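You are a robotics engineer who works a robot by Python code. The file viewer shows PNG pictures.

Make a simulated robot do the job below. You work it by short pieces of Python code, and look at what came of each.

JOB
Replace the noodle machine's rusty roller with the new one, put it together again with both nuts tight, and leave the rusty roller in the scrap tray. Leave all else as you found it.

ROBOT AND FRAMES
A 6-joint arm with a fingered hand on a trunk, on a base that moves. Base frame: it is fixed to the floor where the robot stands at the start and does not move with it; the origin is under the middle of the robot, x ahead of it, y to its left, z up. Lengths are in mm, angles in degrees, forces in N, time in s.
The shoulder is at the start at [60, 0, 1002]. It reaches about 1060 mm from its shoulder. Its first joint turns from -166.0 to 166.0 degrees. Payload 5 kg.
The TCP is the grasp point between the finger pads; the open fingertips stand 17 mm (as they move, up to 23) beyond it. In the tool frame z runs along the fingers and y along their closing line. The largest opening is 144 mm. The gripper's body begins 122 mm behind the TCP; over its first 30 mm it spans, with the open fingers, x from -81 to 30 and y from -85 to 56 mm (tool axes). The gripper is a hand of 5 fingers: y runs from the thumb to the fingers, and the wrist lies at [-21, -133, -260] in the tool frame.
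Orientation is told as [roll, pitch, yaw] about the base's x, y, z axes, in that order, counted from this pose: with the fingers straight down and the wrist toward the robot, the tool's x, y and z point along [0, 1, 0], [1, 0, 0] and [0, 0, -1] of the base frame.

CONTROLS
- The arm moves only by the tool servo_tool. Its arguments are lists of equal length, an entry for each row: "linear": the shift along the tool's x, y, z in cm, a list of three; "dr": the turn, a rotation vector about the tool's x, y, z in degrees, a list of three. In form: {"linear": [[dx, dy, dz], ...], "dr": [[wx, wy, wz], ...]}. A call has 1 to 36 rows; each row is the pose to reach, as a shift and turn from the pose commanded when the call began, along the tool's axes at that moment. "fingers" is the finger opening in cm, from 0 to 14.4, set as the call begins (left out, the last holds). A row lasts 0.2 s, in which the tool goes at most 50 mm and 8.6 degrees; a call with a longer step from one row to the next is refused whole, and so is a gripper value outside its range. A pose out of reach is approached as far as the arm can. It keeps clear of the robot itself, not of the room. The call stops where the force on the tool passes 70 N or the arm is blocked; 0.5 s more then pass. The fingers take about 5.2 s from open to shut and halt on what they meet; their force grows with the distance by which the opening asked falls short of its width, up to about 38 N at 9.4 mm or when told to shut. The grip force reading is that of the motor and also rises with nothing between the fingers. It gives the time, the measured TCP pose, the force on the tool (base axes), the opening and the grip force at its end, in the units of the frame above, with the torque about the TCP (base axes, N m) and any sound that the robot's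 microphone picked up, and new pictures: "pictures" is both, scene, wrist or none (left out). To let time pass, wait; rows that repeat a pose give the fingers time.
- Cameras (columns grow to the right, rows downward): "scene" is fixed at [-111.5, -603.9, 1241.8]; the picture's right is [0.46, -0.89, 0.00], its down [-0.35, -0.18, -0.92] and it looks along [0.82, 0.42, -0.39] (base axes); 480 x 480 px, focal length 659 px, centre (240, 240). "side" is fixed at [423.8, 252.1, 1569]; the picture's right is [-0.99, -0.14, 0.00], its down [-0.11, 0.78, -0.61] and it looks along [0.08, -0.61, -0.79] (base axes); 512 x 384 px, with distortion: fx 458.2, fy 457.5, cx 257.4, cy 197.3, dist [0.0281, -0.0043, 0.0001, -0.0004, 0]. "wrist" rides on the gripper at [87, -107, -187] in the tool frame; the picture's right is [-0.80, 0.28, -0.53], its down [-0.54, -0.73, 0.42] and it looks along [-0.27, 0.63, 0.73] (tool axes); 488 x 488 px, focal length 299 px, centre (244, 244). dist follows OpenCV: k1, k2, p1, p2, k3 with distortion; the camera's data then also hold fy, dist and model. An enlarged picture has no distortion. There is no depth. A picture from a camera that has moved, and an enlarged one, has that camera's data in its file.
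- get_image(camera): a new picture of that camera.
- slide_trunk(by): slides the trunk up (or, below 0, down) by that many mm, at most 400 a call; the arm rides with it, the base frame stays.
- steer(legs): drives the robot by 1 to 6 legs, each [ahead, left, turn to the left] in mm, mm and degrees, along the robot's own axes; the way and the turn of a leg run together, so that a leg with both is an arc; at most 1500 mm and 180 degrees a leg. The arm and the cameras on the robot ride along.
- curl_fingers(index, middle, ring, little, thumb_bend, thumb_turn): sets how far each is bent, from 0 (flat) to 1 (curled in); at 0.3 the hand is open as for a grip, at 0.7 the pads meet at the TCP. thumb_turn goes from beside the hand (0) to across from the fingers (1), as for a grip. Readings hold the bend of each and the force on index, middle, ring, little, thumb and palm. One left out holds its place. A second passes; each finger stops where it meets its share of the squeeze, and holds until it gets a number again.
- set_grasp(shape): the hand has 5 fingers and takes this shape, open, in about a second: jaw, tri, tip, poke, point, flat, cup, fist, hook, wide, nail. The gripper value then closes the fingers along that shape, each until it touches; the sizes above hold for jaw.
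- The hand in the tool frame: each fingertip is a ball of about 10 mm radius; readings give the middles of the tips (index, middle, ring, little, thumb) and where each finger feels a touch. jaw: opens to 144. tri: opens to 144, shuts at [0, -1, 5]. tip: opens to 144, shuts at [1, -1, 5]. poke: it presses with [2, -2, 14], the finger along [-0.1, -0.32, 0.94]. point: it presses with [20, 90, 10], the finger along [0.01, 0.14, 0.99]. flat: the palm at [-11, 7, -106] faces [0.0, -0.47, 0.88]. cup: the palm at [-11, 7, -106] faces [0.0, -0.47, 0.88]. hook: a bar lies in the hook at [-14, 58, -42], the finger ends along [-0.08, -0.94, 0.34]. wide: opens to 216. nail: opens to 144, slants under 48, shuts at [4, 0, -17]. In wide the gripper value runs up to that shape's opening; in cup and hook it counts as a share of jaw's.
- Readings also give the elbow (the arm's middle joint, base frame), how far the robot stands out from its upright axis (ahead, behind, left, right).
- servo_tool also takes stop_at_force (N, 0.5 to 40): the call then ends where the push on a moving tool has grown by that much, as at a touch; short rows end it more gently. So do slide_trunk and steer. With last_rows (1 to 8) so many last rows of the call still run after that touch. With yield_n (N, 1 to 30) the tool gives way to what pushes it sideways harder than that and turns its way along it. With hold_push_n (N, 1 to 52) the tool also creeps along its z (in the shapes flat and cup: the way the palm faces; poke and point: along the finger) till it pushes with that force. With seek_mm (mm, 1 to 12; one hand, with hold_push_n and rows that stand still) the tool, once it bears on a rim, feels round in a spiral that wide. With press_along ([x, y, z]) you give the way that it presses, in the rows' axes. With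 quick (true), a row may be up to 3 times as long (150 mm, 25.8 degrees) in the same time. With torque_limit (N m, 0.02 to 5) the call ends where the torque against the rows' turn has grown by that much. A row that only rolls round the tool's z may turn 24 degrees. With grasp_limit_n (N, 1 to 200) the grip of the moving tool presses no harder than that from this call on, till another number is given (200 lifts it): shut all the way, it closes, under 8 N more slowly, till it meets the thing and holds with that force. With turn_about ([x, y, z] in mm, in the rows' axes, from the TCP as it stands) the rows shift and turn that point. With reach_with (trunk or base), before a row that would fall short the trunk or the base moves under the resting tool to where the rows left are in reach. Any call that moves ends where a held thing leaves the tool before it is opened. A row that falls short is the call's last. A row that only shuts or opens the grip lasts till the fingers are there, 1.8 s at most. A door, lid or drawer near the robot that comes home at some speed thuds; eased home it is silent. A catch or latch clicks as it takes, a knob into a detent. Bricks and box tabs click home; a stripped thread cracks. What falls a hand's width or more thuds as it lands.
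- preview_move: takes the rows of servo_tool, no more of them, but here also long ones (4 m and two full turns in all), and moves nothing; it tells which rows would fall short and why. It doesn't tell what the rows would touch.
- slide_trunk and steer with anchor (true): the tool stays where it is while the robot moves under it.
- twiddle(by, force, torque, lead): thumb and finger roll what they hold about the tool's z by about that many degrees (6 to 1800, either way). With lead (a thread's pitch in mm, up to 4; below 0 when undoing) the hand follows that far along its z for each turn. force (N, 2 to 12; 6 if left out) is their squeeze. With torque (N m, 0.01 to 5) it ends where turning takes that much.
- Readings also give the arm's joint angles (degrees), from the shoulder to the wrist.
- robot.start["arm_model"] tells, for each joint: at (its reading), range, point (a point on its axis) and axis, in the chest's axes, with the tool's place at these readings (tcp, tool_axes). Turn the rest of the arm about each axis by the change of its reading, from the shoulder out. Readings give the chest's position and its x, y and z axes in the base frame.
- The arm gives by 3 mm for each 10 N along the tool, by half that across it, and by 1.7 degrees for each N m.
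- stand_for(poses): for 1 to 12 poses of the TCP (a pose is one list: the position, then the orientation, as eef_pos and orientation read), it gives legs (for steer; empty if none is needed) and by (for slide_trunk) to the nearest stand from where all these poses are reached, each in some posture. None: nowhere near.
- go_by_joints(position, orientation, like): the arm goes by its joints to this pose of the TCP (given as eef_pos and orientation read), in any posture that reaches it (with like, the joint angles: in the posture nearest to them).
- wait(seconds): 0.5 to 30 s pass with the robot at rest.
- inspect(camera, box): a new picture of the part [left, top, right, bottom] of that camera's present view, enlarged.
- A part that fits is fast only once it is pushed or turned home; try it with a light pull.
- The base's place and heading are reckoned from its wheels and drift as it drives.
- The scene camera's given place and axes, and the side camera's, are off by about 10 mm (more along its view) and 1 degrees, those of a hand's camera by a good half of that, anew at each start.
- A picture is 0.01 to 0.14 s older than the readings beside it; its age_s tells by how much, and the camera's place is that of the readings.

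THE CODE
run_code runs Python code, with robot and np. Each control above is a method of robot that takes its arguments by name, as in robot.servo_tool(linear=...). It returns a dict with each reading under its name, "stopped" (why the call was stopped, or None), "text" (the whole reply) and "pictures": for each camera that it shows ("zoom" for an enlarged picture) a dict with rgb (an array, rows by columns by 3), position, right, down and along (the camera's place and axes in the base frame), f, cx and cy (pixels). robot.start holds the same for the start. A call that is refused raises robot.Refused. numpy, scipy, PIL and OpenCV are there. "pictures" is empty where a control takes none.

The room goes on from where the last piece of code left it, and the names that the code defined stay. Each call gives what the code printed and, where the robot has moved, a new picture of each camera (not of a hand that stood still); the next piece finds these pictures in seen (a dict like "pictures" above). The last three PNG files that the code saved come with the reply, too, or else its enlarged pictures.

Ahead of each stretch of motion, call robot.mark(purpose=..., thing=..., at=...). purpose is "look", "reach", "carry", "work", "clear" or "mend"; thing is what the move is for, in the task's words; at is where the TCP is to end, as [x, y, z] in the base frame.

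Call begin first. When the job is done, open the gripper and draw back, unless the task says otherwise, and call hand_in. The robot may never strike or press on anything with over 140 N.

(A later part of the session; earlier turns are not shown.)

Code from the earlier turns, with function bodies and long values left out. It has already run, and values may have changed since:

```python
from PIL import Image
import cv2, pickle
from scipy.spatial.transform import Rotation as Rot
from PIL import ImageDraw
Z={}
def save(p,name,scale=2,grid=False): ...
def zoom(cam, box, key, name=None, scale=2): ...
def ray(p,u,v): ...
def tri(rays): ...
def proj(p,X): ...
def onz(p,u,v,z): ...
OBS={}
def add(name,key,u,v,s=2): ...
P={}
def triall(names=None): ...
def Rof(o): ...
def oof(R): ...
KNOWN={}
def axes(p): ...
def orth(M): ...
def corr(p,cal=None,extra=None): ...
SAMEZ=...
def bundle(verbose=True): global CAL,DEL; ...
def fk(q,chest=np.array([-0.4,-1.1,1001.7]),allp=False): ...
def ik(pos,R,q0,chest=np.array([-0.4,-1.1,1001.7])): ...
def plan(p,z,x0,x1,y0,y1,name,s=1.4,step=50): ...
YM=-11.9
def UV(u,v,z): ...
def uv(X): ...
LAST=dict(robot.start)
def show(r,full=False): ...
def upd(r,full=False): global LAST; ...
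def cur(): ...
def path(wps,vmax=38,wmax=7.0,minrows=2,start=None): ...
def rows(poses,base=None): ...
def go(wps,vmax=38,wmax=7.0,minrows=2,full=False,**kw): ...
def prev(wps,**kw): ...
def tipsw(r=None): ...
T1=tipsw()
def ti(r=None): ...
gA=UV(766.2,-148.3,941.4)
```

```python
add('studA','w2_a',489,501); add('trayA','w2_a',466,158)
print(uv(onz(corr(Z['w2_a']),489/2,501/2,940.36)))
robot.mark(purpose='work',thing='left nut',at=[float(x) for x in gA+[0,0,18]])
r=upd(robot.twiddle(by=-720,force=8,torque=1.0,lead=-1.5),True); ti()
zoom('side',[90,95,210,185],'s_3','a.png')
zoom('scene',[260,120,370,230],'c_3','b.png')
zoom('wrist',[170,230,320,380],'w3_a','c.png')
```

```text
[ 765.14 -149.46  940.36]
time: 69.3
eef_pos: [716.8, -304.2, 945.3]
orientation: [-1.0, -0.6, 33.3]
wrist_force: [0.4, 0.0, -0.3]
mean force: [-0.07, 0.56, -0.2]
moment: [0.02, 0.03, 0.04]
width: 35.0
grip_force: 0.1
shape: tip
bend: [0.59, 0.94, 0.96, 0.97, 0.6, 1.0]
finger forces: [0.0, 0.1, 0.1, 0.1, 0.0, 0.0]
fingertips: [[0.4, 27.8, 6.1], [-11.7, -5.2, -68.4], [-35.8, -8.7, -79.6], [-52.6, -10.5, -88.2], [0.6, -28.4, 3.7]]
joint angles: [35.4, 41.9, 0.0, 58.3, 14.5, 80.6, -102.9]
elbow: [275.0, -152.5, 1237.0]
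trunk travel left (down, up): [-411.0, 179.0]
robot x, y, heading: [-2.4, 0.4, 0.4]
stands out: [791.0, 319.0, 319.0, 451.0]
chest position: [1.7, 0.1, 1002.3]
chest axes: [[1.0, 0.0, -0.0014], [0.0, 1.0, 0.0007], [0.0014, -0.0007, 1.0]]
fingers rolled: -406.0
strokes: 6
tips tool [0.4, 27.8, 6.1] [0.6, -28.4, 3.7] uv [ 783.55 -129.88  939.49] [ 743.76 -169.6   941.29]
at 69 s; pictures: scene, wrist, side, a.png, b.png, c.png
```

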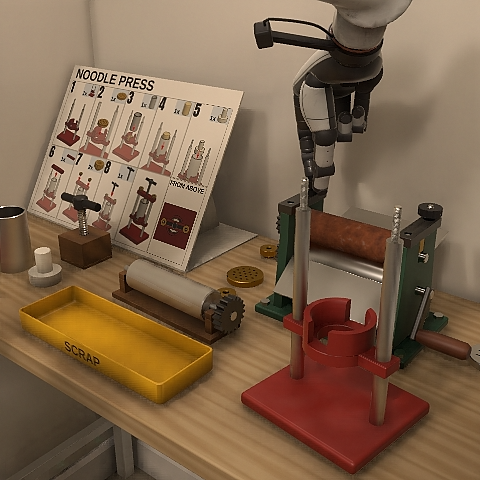

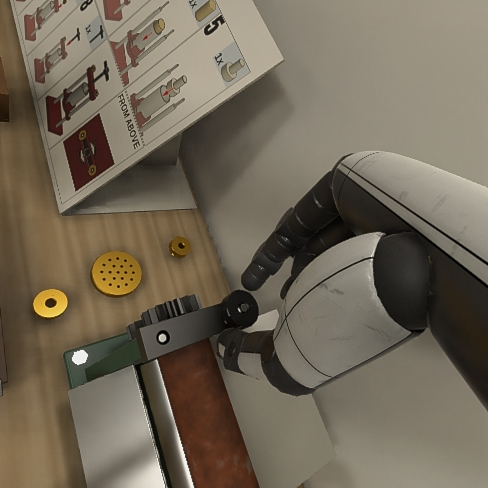

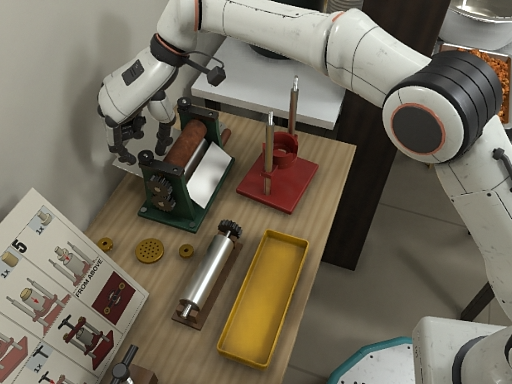

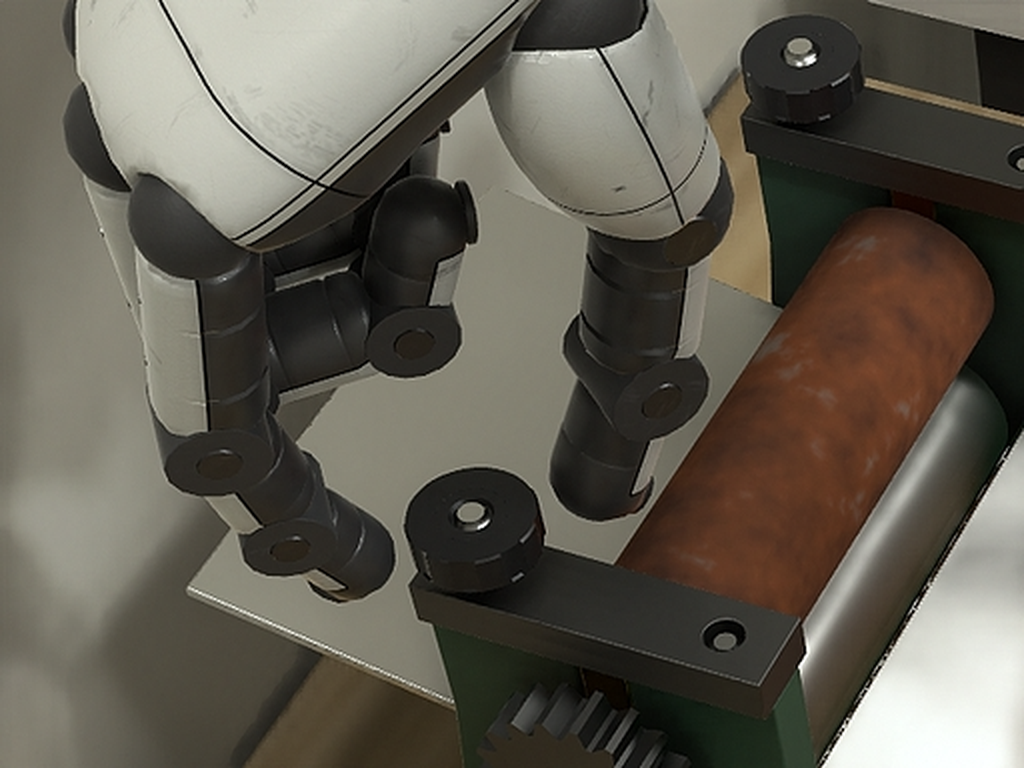

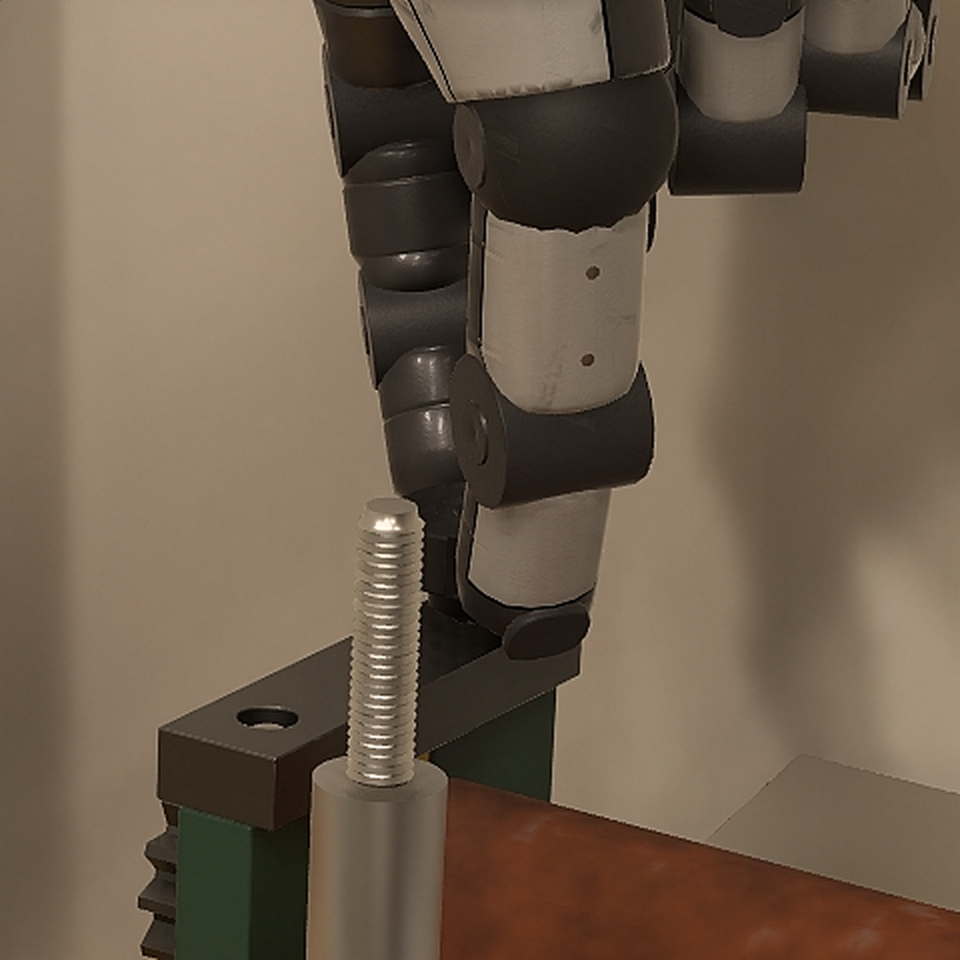

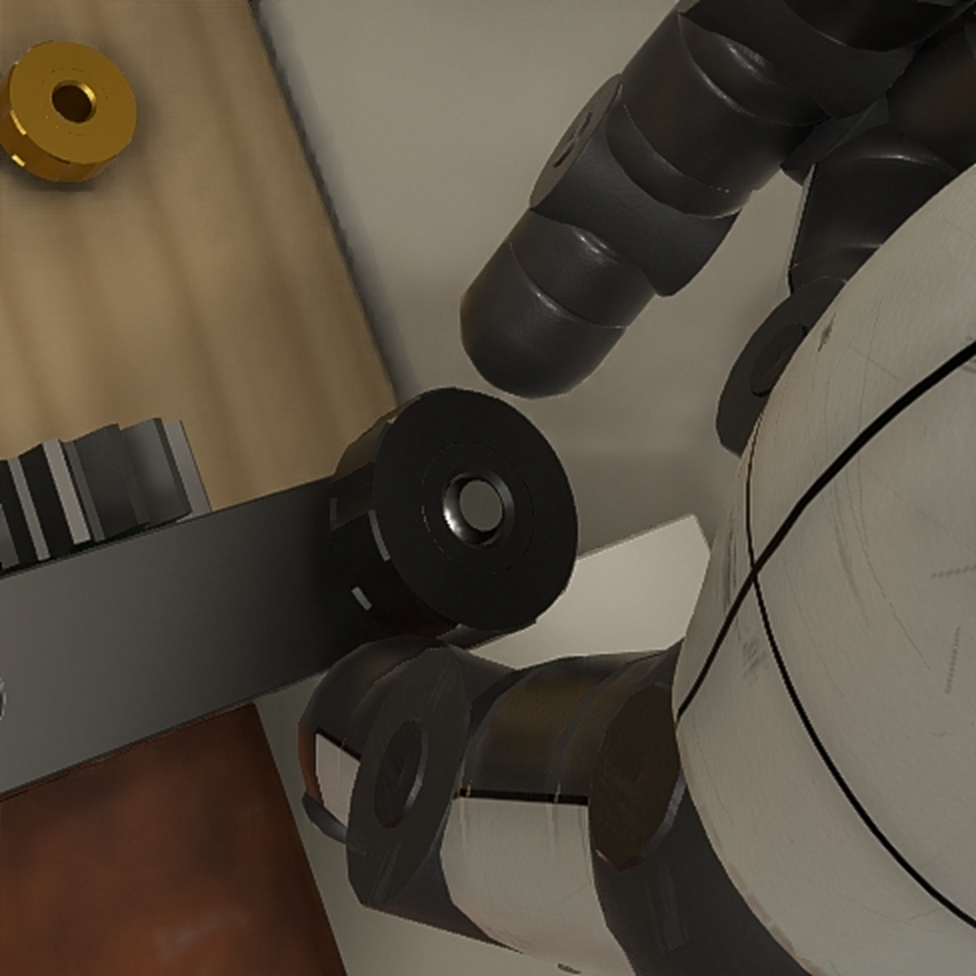

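```python
add('studA','w3_a',481,505); add('trayA','w3_a',696,515); add('bn2','w3_a',74,101)
bundle(False); print(uv(P['studA']),uv(P['studB']))
g=P['studA'].copy(); g[2]=942.3; g+=Rof([0,0,33])@np.array([-0.3,0.6,0])
go([(g,[0,0,33])])
r=upd(robot.twiddle(by=-1800,force=6,lead=-1.5),True); ti()
zoom('side',[90,95,210,185],'s_4','a.png')
zoom('scene',[260,120,370,230],'c_4','b.png')
zoom('wrist',[170,230,320,380],'w4_a','c.png')
```

```text
cost 52.12281348145879 {'side': array([ -7.12,   4.88, -15.09,   0.59,   0.29,  -0.34]), 'scene': array([ 2.6 ,  5.47,  6.7 , -1.01,  0.13,  0.25]), 'wrist': array([-1.22,  1.45,  0.9 ,  0.23, -0.15,  0.38])} {'w0': array([ 0.19, -0.01, -0.11,  0.02,  0.04, -0.01]), 'w1': array([-0.  ,  0.11, -0.1 , -0.05,  0.02,  0.04]), 'w2': array([-0.2 , -0.22,  0.07,  0.04, -0.05,  0.01]), 'w3': array([ 0.  ,  0.13,  0.14,  0.  , -0.01, -0.02])}
[ 765.06 -148.51  940.54] [ 764.98 -317.88  940.47]
t 70.3 pos [720.6, -302.5, 941.4] uv [ 767.49 -147.41  941.4 ] ori [-0.2, -0.1, 32.9] F [-0.4, 1.1, 0.6] M [-0.01, 0.0, 0.04] w 35.0 g 0.0 ff [0.1, 0.1, 0.0, 0.0, 0.0, 0.0] stopped None
time: 134.4
eef_pos: [717.0, -304.2, 942.7]
orientation: [-1.4, -0.1, 33.2]
wrist_force: [-0.2, 0.6, 0.6]
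mean force: [0.5, 0.41, 0.21]
moment: [0.01, -0.01, 0.06]
width: 29.3
grip_force: 0.0
shape: tip
bend: [0.6, 0.95, 0.97, 0.98, 0.62, 1.0]
finger forces: [0.0, 0.0, 0.0, 0.0, 0.0, 0.0]
fingertips: [[-0.2, 25.4, 6.1], [-11.9, -5.7, -71.0], [-35.4, -10.0, -83.1], [-52.0, -11.6, -90.5], [0.2, -27.3, 4.0]]
joint angles: [35.1, 41.6, 0.0, 58.8, 14.0, 79.9, -102.3]
elbow: [275.3, -149.4, 1242.1]
trunk travel left (down, up): [-411.0, 179.0]
robot x, y, heading: [-2.4, 0.4, 0.4]
stands out: [791.0, 319.0, 319.0, 447.0]
chest position: [1.7, 0.1, 1002.3]
chest axes: [[1.0, 0.0, -0.0014], [0.0, 1.0, 0.0007], [0.0014, -0.0007, 1.0]]
fingers rolled: -480.0
strokes: 6
tips tool [-0.2, 25.4, 6.1] [0.2, -27.3, 4.0] uv [ 782.5  -132.06  936.65] [ 744.98 -169.07  938.65]
at 134 s; pictures: scene, wrist, side, a.png, b.png, c.png
```

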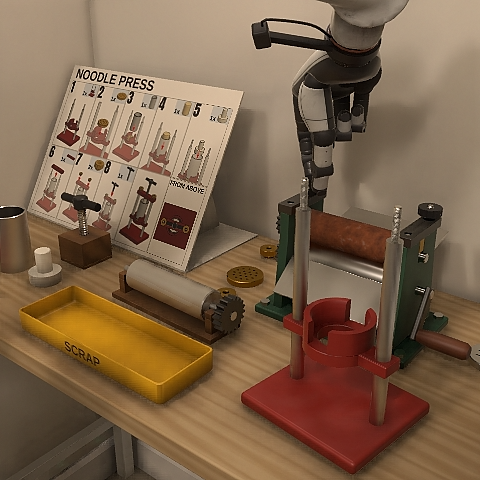

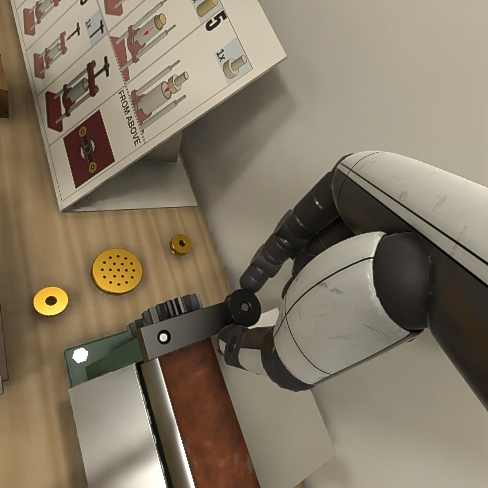

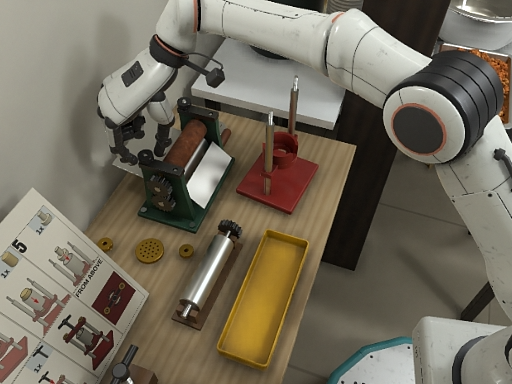

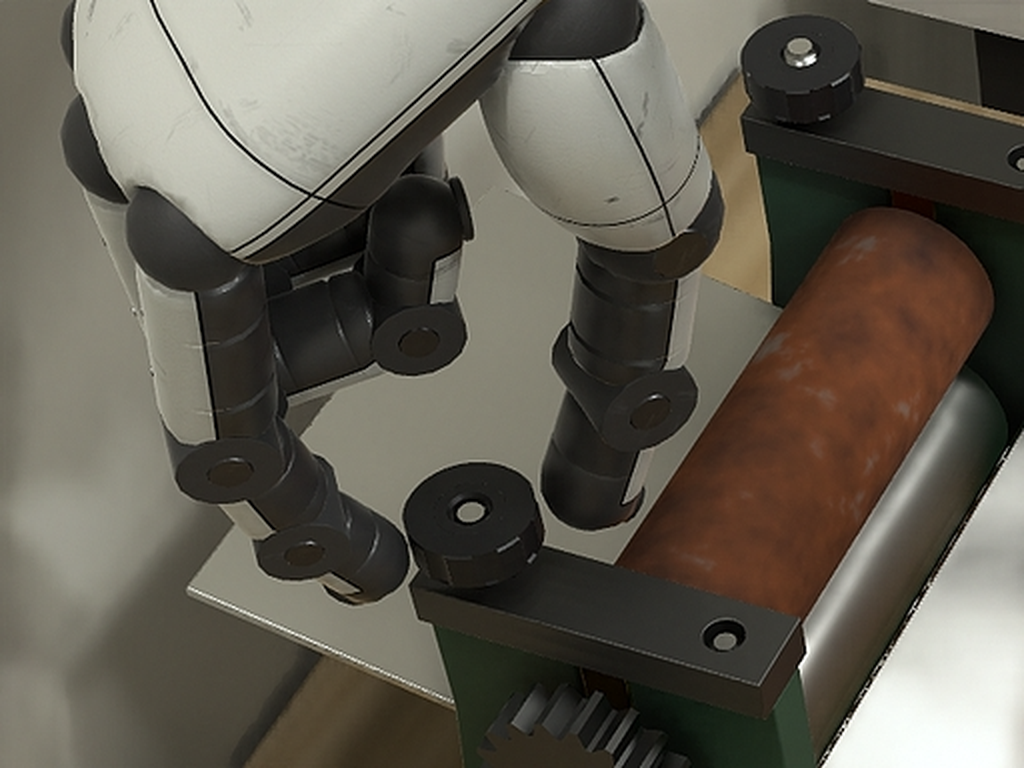

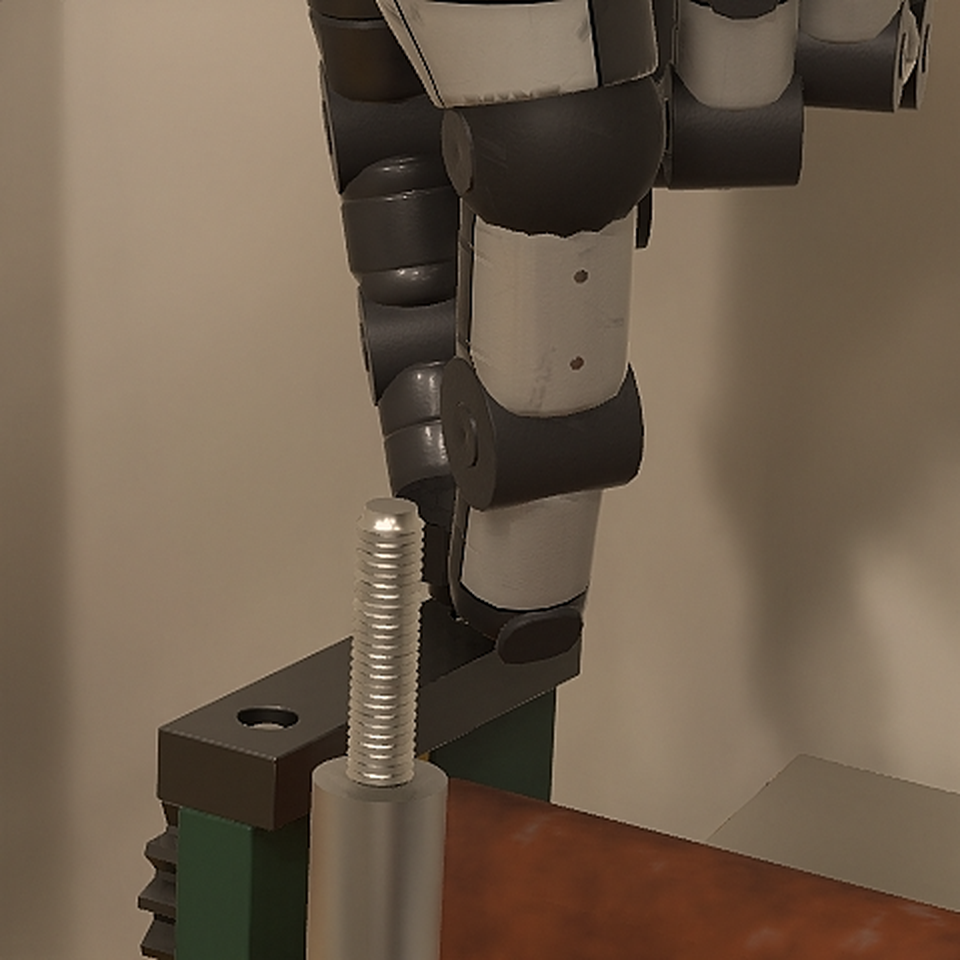

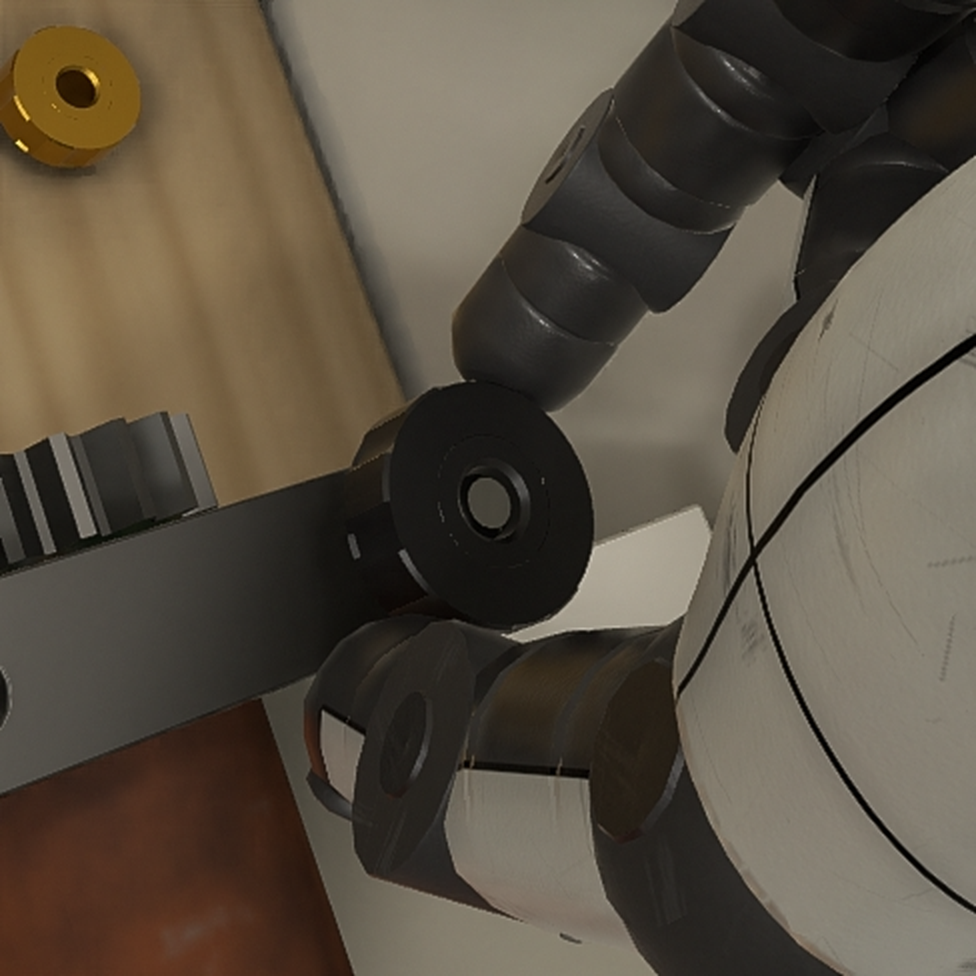

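```python
import time
CMD=cur()
LOG=[]
def send(poses,gain=0.0,quiet=False,**kw):
    """poses absolute; base is my estimate of the commanded pose"""
    global CMD,LAST
    r=robot.servo_tool(**rows(poses,CMD),**kw); LAST=r
    p,R=cur()
    if r['stopped']: CMD=(p,R); e=np.zeros(3); er=np.zeros(3)
    else:
        pc,Rc=poses[-1]; e=p-pc; er=Rot.from_matrix(R@Rc.T).as_rotvec()
        CMD=(pc+gain*e,Rot.from_rotvec(gain*er).as_matrix()@Rc)
    LOG.append((r['time'],p,e,er))
    if not quiet: print('t',r['time'],'uv',uv(p),'ori',r['orientation'],'err',uv(e),'F',r['wrist_force'],'M',r['moment'],'w',r['width'],'ff',r['finger forces'],r['stopped'] or '', r.get('sound',''))
    return r
def fing(w,**kw): return send([CMD],fingers=w,**kw)
PIN=np.array([0.2,-0.7,0.0])   # middle of the pinch in the tool frame
def about(c,z,yaw):
    R=Rof([0,0,yaw]); p=np.array([c[0],c[1],z])-R@PIN; return p,R
def ease(total,step):
    n=2
    while True:
        w=np.minimum(1,np.minimum(np.arange(1,n+1),np.arange(n,0,-1))/2.5)
        if abs(total)*w.max()/w.sum()<=step: return np.cumsum(w)/w.sum()
        n+=1
def sweep(c,y0,y1,z0,z1,step,**kw):
    t=ease(y1-y0,step)
    return send([about(c,z0+(z1-z0)*a,y0+(y1-y0)*a) for a in t],**kw)
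cA=P['studA'].copy()
t0=time.time()
z=944.2
# first the rest of the present stroke, then a full one
fing(0,grasp_limit_n=8)
sweep(cA,33,68,943,943.15,8)
fing(3.9)
try:
    sweep(cA,68,-92,943.2,z,20)
    fing(0,grasp_limit_n=8); ti()
    sweep(cA,-92,68,z,z+0.65,13); ti()
except robot.Refused as e: print('refused',e)
print(time.time()-t0)
zoom('side',[90,95,210,185],'s_5','a.png')
zoom('wrist',[170,230,320,380],'w5_a','c.png')
```

```text
t 135.5 uv [ 764.51 -149.26  942.5 ] ori [-1.4, -0.2, 33.2] err [ 0.19  0.55 -0.2 ] F [0.1, 0.6, 0.8] M [0.0, -0.02, -0.02] w 26.4 ff [7.7, 0.1, 0.0, 0.0, 6.2, 0.0]  
t 137.2 uv [ 764.93 -148.36  944.9 ] ori [-0.3, 0.1, 59.0] err [-0.45 -0.5   1.75] F [0.5, -3.2, -0.5] M [-0.04, 0.03, -0.01] w 24.3 ff [5.2, 0.1, 0.0, 0.0, 7.5, 0.1]  
t 138.7 uv [ 764.32 -145.93  943.5 ] ori [0.0, 0.1, 59.1] err [-1.06  1.92  0.35] F [1.4, 0.4, 0.2] M [-0.01, -0.01, -0.02] w 41.1 ff [0.0, 0.0, 0.0, 0.1, 0.0, 0.0]  
t 142.2 uv [ 763.68 -147.29  946.  ] ori [0.1, 0.2, -100.9] err [-1.3   1.94  1.8 ] F [-0.6, 0.7, 0.7] M [-0.04, -0.03, -0.01] w 41.5 ff [0.1, 0.0, 0.0, 0.2, 0.0, 0.0]  
t 143.7 uv [ 763.57 -147.72  944.7 ] ori [0.0, 0.2, -100.9] err [-1.41  1.51  0.5 ] F [-0.6, -2.0, 0.1] M [-0.03, 0.03, 0.0] w 23.0 ff [8.8, 0.1, 0.0, 0.1, 6.6, 0.1]  
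tips tool [0.7, 23.2, 6.4] [0.4, -22.6, 3.7] uv [ 764.68 -170.88  938.22] [ 763.58 -125.11  941.08]
t 147.5 uv [ 764.94 -146.92  945.3 ] ori [-0.3, 0.1, 59.5] err [-0.44  0.93  0.45] F [0.6, -4.9, 0.8] M [-0.04, 0.0, -0.04] w 24.9 ff [5.0, 0.1, 0.0, 0.0, 9.1, 0.0]  
tips tool [0.6, 21.6, 4.9] [0.1, -23.9, 3.6] uv [ 771.28 -126.28  940.36] [ 757.23 -169.56  941.74]
16.035298585891724
at 147 s; pictures: scene, wrist, side, a.png, c.png
```

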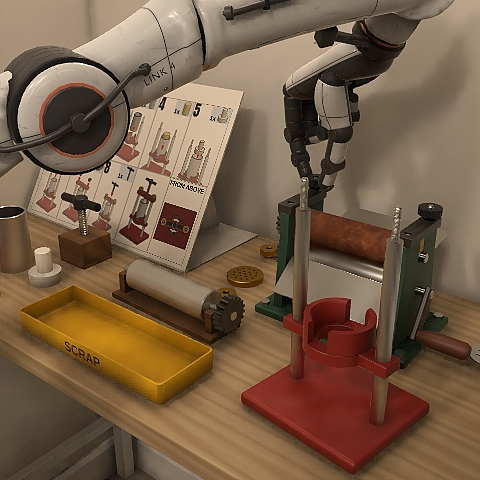

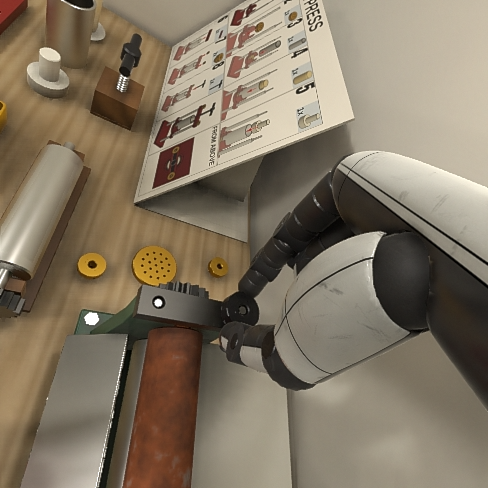

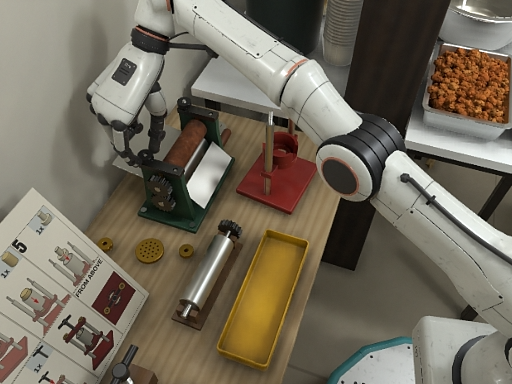

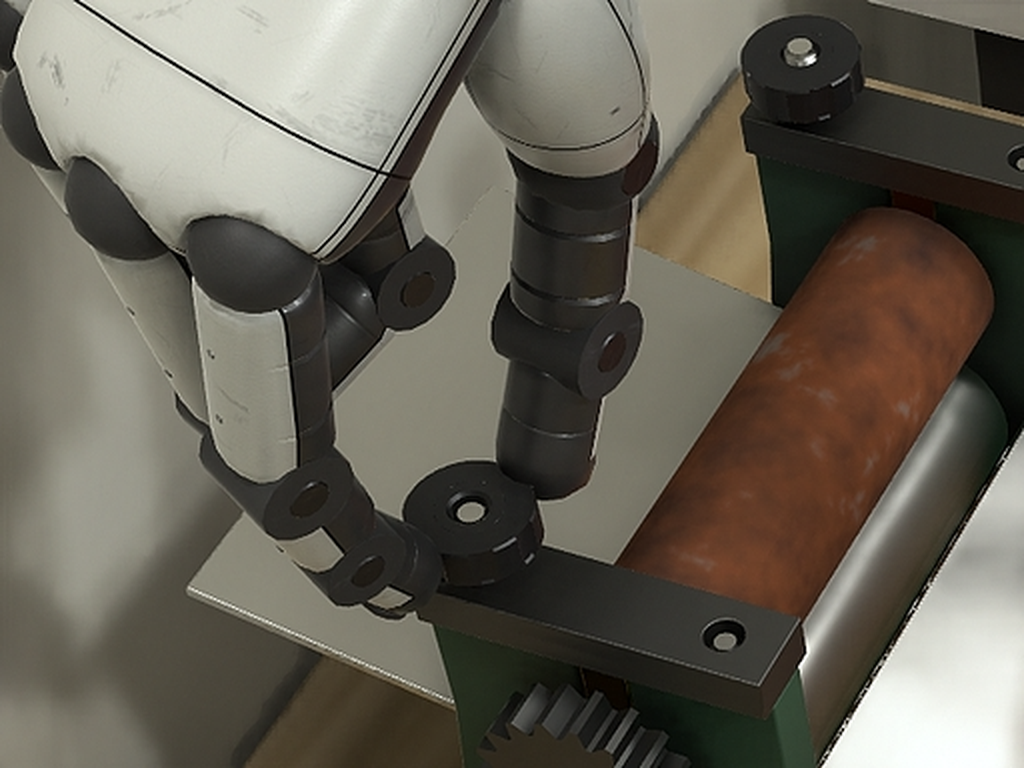

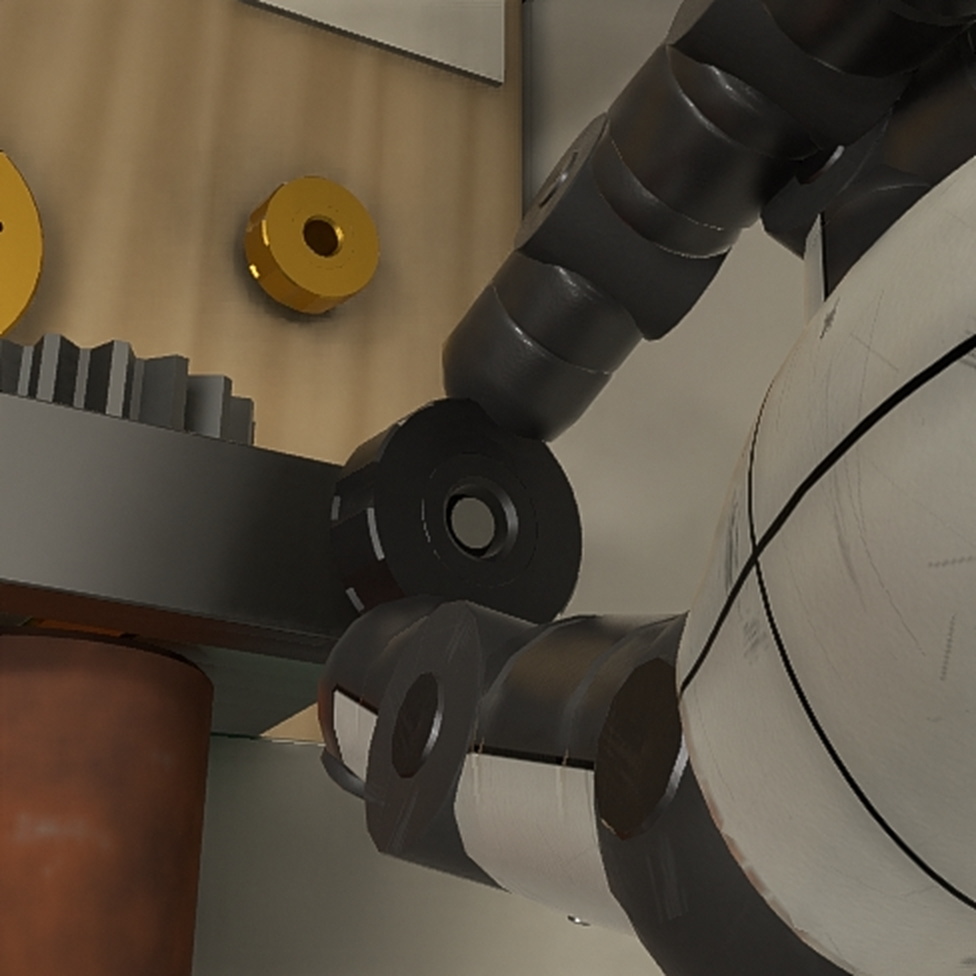

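```python
STD=set(robot.start.keys())|{'mean force'}
def extra(r): 
    d={k:v for k,v in r.items() if k not in STD}
    return d
print(extra(LAST))
q=corr(Z['s_5'])
print('px per mm',2*(proj(q,cA+[0,0,1])-proj(q,cA)))
CMD=(CMD[0]+UV(-1.0,1.6,0.5),Rof([0,0,59.2]))
def stroke(c,y0,y1,z0,z1,wopen=3.6,f=8,step=13,**kw):
    """open, swing to y0, shut, turn to y1"""
    global CMD
    yc=oof(CMD[1])[2]
    fing(wopen,quiet=True)
    r=sweep(c,yc,y0,CMD[0][2],z0,20,quiet=True)
    assert not r['stopped'] and abs(r['orientation'][2]-y0)<2,r['text']
    r=fing(0,grasp_limit_n=f,gain=0.3)
    assert 18<r['width']<32,r['text']
    r=sweep(c,y0,y1,z0,z1,step,gain=0.3,**kw)
    if not kw: assert not r['stopped'] and abs(r['orientation'][2]-y1)<2 and np.linalg.norm(r['wrist_force'])<15,r['text']
    return r
z=943.5
for i in range(8):
    stroke(cA,-105,55,z,z+0.62); z+=0.62
ti()
zoom('side',[90,95,210,185],'s_5','a.png')
zoom('scene',[280,140,360,220],'c_5','b.png')
zoom('wrist',[170,230,320,380],'w6_a','c.png')
```

```text
{'touch': [[1.7, 12.8, 5.0], None, None, None, [-2.7, -16.4, 4.6]], "joints allow a turn about the tool's z of": [0.0, 0.0]}
px per mm [-0.82 -3.1 ]
t 154.1 uv [ 766.67 -147.89  943.  ] ori [0.1, 0.0, -105.0] err [ 1.85  1.31 -0.5 ] F [-0.1, -0.3, 0.4] M [0.02, -0.01, 0.05] w 27.1 ff [7.4, 0.0, 0.1, 0.0, 7.3, 0.0]  
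t 158.3 uv [ 765.4  -148.16  944.5 ] ori [-0.1, 0.3, 54.9] err [-0.12 -0.21  0.38] F [0.6, -2.8, -1.0] M [-0.03, 0.0, -0.02] w 24.1 ff [4.5, 0.0, 0.0, 0.0, 6.9, 0.0]  
t 164.9 uv [ 764.91 -149.69  944.3 ] ori [0.2, -0.2, -104.9] err [ 0.08 -0.5   0.18] F [0.0, 0.8, 1.0] M [0.0, 0.0, -0.03] w 22.9 ff [8.2, 0.0, 0.1, 0.1, 8.1, 0.1]  
t 168.4 uv [ 765.47 -148.96  945.2 ] ori [-0.2, -0.1, 55.3] err [-0.05 -1.02  0.46] F [1.2, -0.1, -1.1] M [-0.03, 0.01, -0.06] w 20.3 ff [8.6, 0.0, 0.0, 0.0, 7.9, 0.0]  
t 174.5 uv [ 763.67 -150.15  944.9 ] ori [-0.1, 0.2, -104.9] err [-1.15 -0.96  0.16] F [-1.6, -1.7, 0.2] M [-0.03, 0.01, 0.02] w 26.2 ff [7.6, 0.0, 0.0, 0.1, 5.4, 0.0]  
t 178.7 uv [ 764.52 -146.4   945.8 ] ori [-0.3, 0.1, 54.9] err [-1.    1.54  0.44] F [0.6, -1.1, -0.2] M [-0.03, -0.04, 0.03] w 25.8 ff [6.3, 0.0, 0.1, 0.1, 6.6, 0.0]  
t 184.9 uv [ 765.27 -149.    944.7 ] ori [-0.2, 0.0, -104.8] err [ 0.45  0.19 -0.66] F [-0.2, -0.1, -0.2] M [0.0, 0.0, 0.0] w 22.6 ff [7.8, 0.0, 0.1, 0.0, 7.0, 0.0]  
t 189.0 uv [ 765.37 -147.55  945.8 ] ori [0.2, 0.1, 54.9] err [-0.15  0.39 -0.18] F [0.0, -1.4, -0.6] M [0.0, 0.0, 0.02] w 22.6 ff [6.7, 0.0, 0.0, 0.1, 7.8, 0.0]  
t 195.5 uv [ 763.94 -149.48  945.  ] ori [0.1, 0.2, -105.1] err [-0.88 -0.29 -0.98] F [-0.7, -0.8, -0.3] M [-0.02, 0.01, 0.01] w 22.7 ff [8.0, 0.1, 0.1, 0.1, 7.9, 0.1]  
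t 198.9 uv [ 767.79 -148.37  947.5 ] ori [-0.2, 0.1, 54.9] err [ 2.28 -0.43  0.9 ] F [-3.0, -0.8, 0.8] M [-0.01, 0.0, -0.06] w 23.0 ff [6.9, 0.0, 0.0, 0.1, 8.4, 0.0]  
t 205.2 uv [ 764.94 -148.87  946.4 ] ori [0.1, -0.2, -105.1] err [ 0.11  0.33 -0.2 ] F [-0.1, -1.1, -0.4] M [-0.03, 0.04, 0.01] w 25.4 ff [7.9, 0.1, 0.0, 0.1, 6.5, 0.0]  
t 209.0 uv [ 765.44 -148.35  946.7 ] ori [0.1, 0.1, 54.8] err [-0.08 -0.41 -0.52] F [0.4, 0.3, -0.1] M [-0.01, 0.01, 0.01] w 25.4 ff [6.8, 0.0, 0.0, 0.0, 6.6, 0.0]  
t 215.6 uv [ 765.57 -148.02  948.  ] ori [0.1, 0.0, -105.0] err [0.75 1.18 0.78] F [-0.5, -0.1, -0.7] M [-0.03, 0.01, 0.01] w 25.4 ff [7.0, 0.0, 0.0, 0.1, 6.7, 0.1]  
t 219.1 uv [ 764.5  -150.18  946.7 ] ori [-0.2, -0.1, 55.1] err [-1.02 -2.24 -1.14] F [-0.6, -0.2, 1.1] M [0.0, 0.0, 0.0] w 27.2 ff [7.6, 0.0, 0.0, 0.1, 7.5, 0.0]  
t 224.9 uv [ 764.84 -148.89  948.5 ] ori [-0.1, 0.4, -105.0] err [0.02 0.31 0.66] F [0.0, -1.1, 0.0] M [-0.01, 0.01, 0.02] w 20.4 ff [9.0, 0.0, 0.0, 0.0, 8.2, 0.1]  
t 229.3 uv [ 767.04 -147.2   948.2 ] ori [0.0, 0.1, 54.9] err [ 1.52  0.74 -0.26] F [1.2, -2.6, 0.4] M [-0.03, -0.01, 0.0] w 19.2 ff [7.7, 0.0, 0.0, 0.0, 8.7, 0.0]  
tips tool [1.0, 20.4, 5.4] [0.1, -24.0, 4.6] uv [ 774.15 -128.06  942.76] [ 757.49 -169.22  943.64]
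at 229 s; pictures: scene, wrist, side, a.png, b.png, c.png
```

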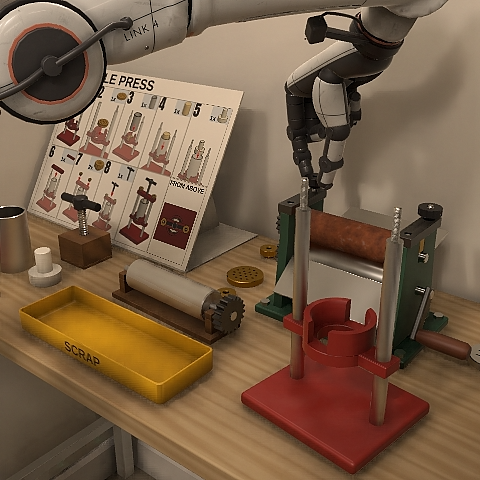

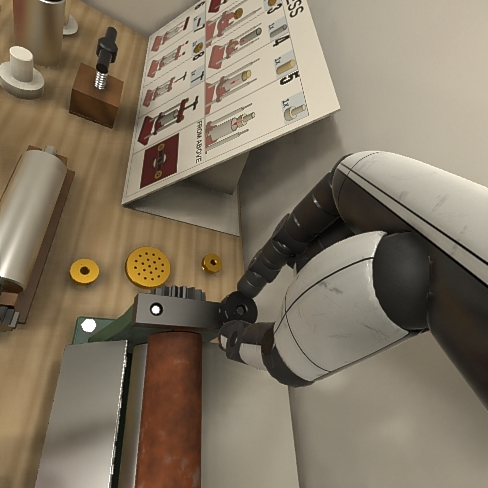

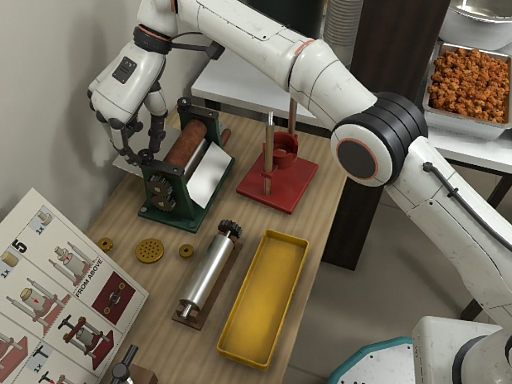

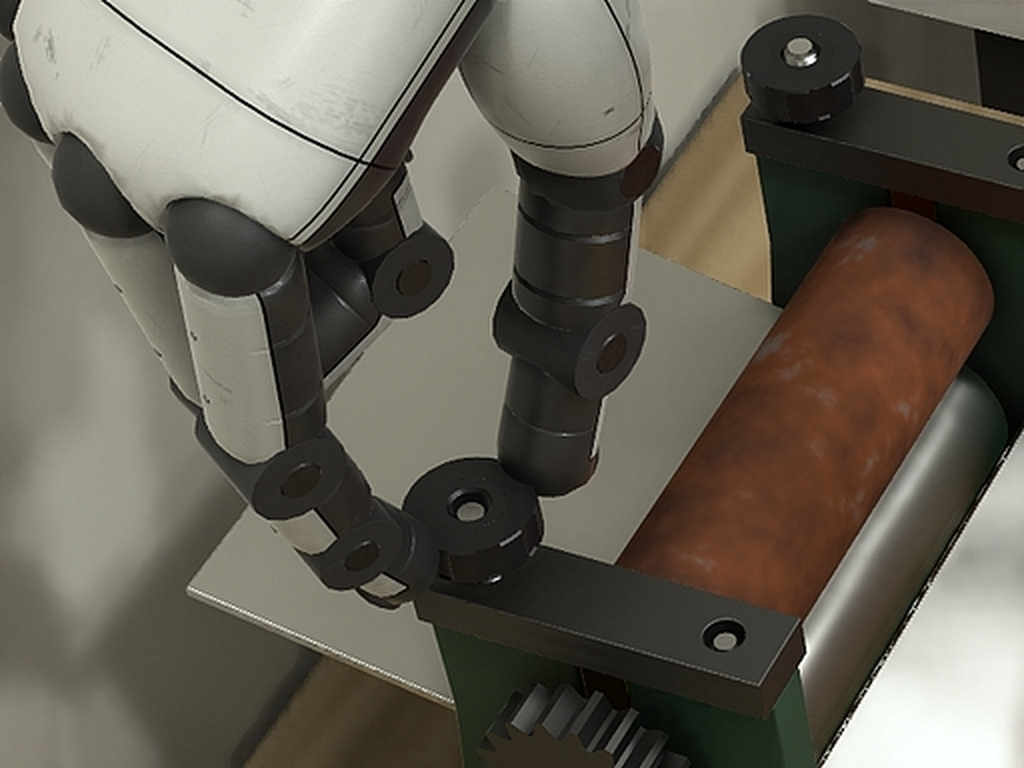

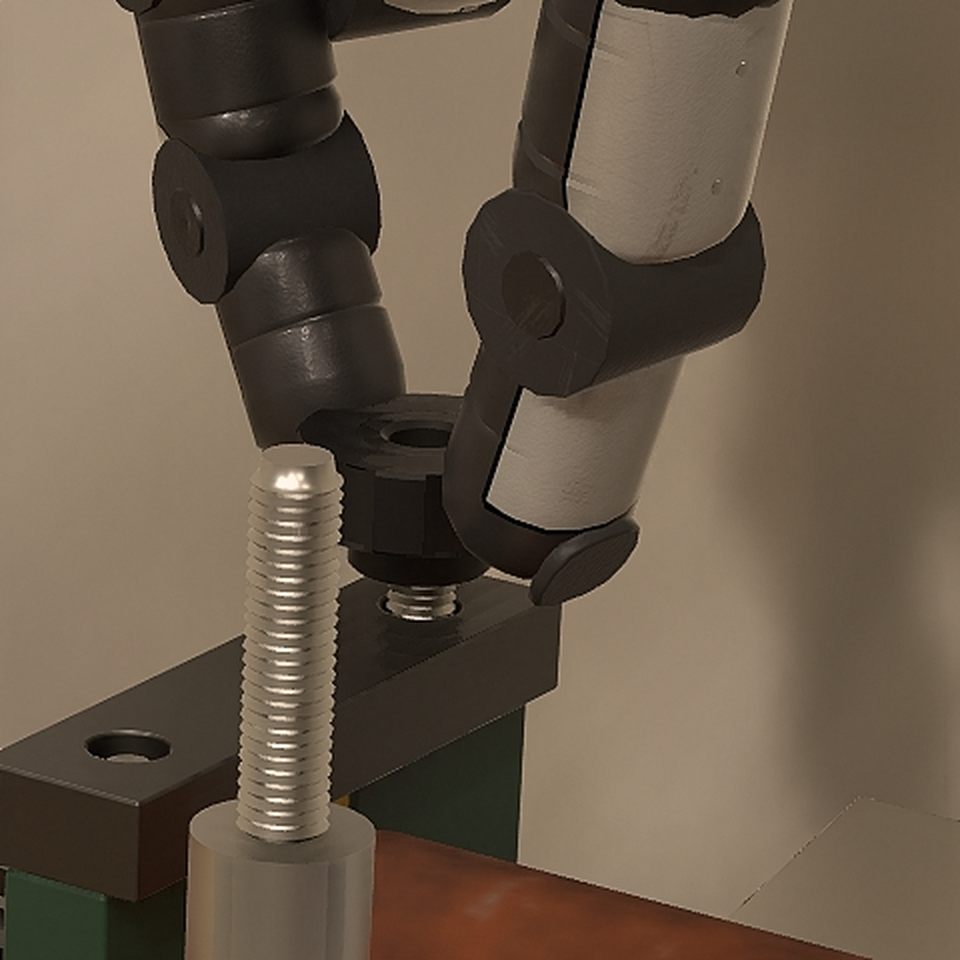

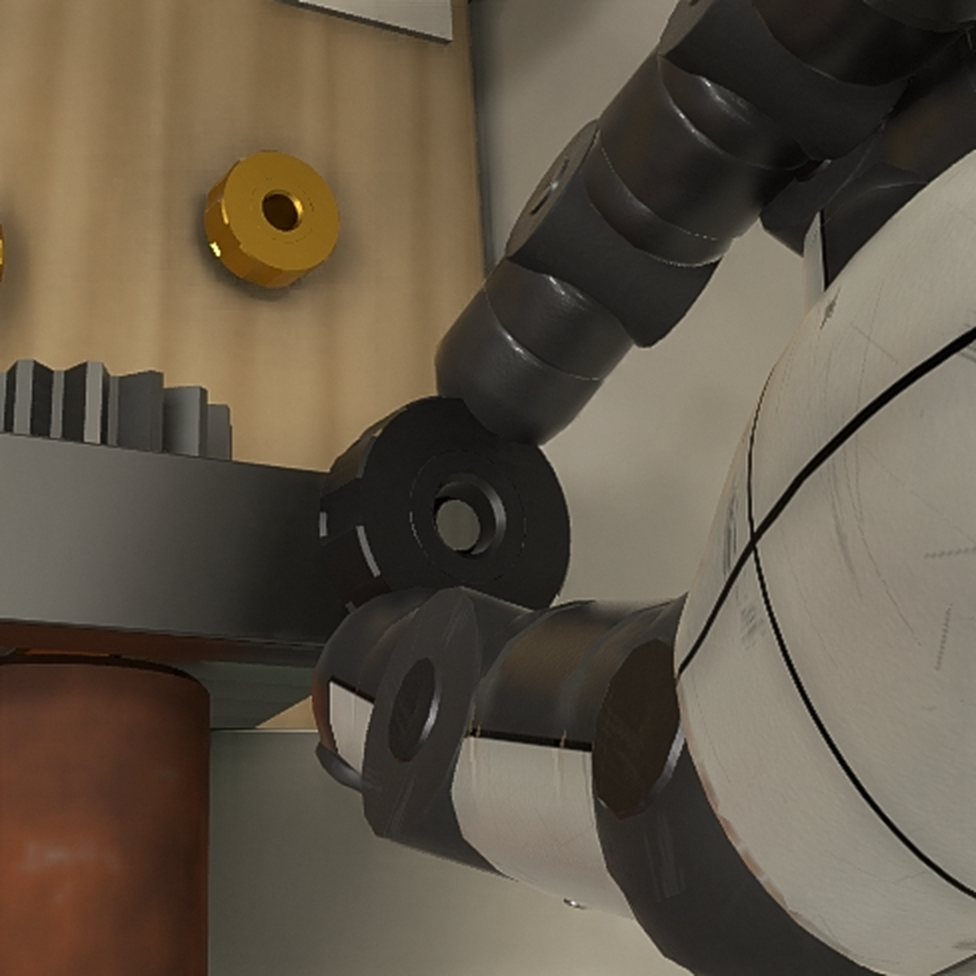

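```python
def planuv(p,z,u0,u1,v0,v1,name,s=1.4,step=50):
    q=corr(p)
    W=int((v1-v0)*s);H=int((u1-u0)*s)
    vv,uu=np.meshgrid(v1-(np.arange(W)+.5)/s,u1-(np.arange(H)+.5)/s)
    c,sn=np.cos(np.radians(YM)),np.sin(np.radians(YM))
    D=np.stack([c*uu-sn*vv,sn*uu+c*vv,np.full_like(uu,z)],-1)-q['position']
    zz=D@q['along']
    u=q['cx']+q['f']*(D@q['right'])/zz-.5; v=q['cy']+q['f']*(D@q['down'])/zz-.5
    im=cv2.remap(np.asarray(p['rgb']).astype(np.uint8),u.astype(np.float32),v.astype(np.float32),cv2.INTER_CUBIC)
    im=Image.fromarray(im);d=ImageDraw.Draw(im,'RGBA')
    for x in range(int(np.ceil(u0/step)*step),int(u1),step):
        d.line([(0,(u1-x)*s),(W,(u1-x)*s)],fill=(0,255,255,90)); d.text((2,(u1-x)*s),str(x),fill=(0,255,255,255))
    for y in range(int(np.ceil(v0/step)*step),int(v1),step):
        d.line([((v1-y)*s,0),((v1-y)*s,H)],fill=(0,255,255,90)); d.text(((v1-y)*s+2,2),str(y),fill=(0,255,255,255))
    im.save(name)
zoom('wrist',[0,0,260,260],'w6_l'); zoom('scene',[0,170,290,460],'c_l')
planuv(Z['w6_l'],763.5,380,900,-150,400,'a.png',1.8)
planuv(Z['c_l'],763.5,380,900,-250,350,'b.png',1.7)
planuv(Z['s_all'],763.5,380,900,-500,200,'c.png',1.5)
```

```text
at 229 s; pictures: a.png, b.png, c.png
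```

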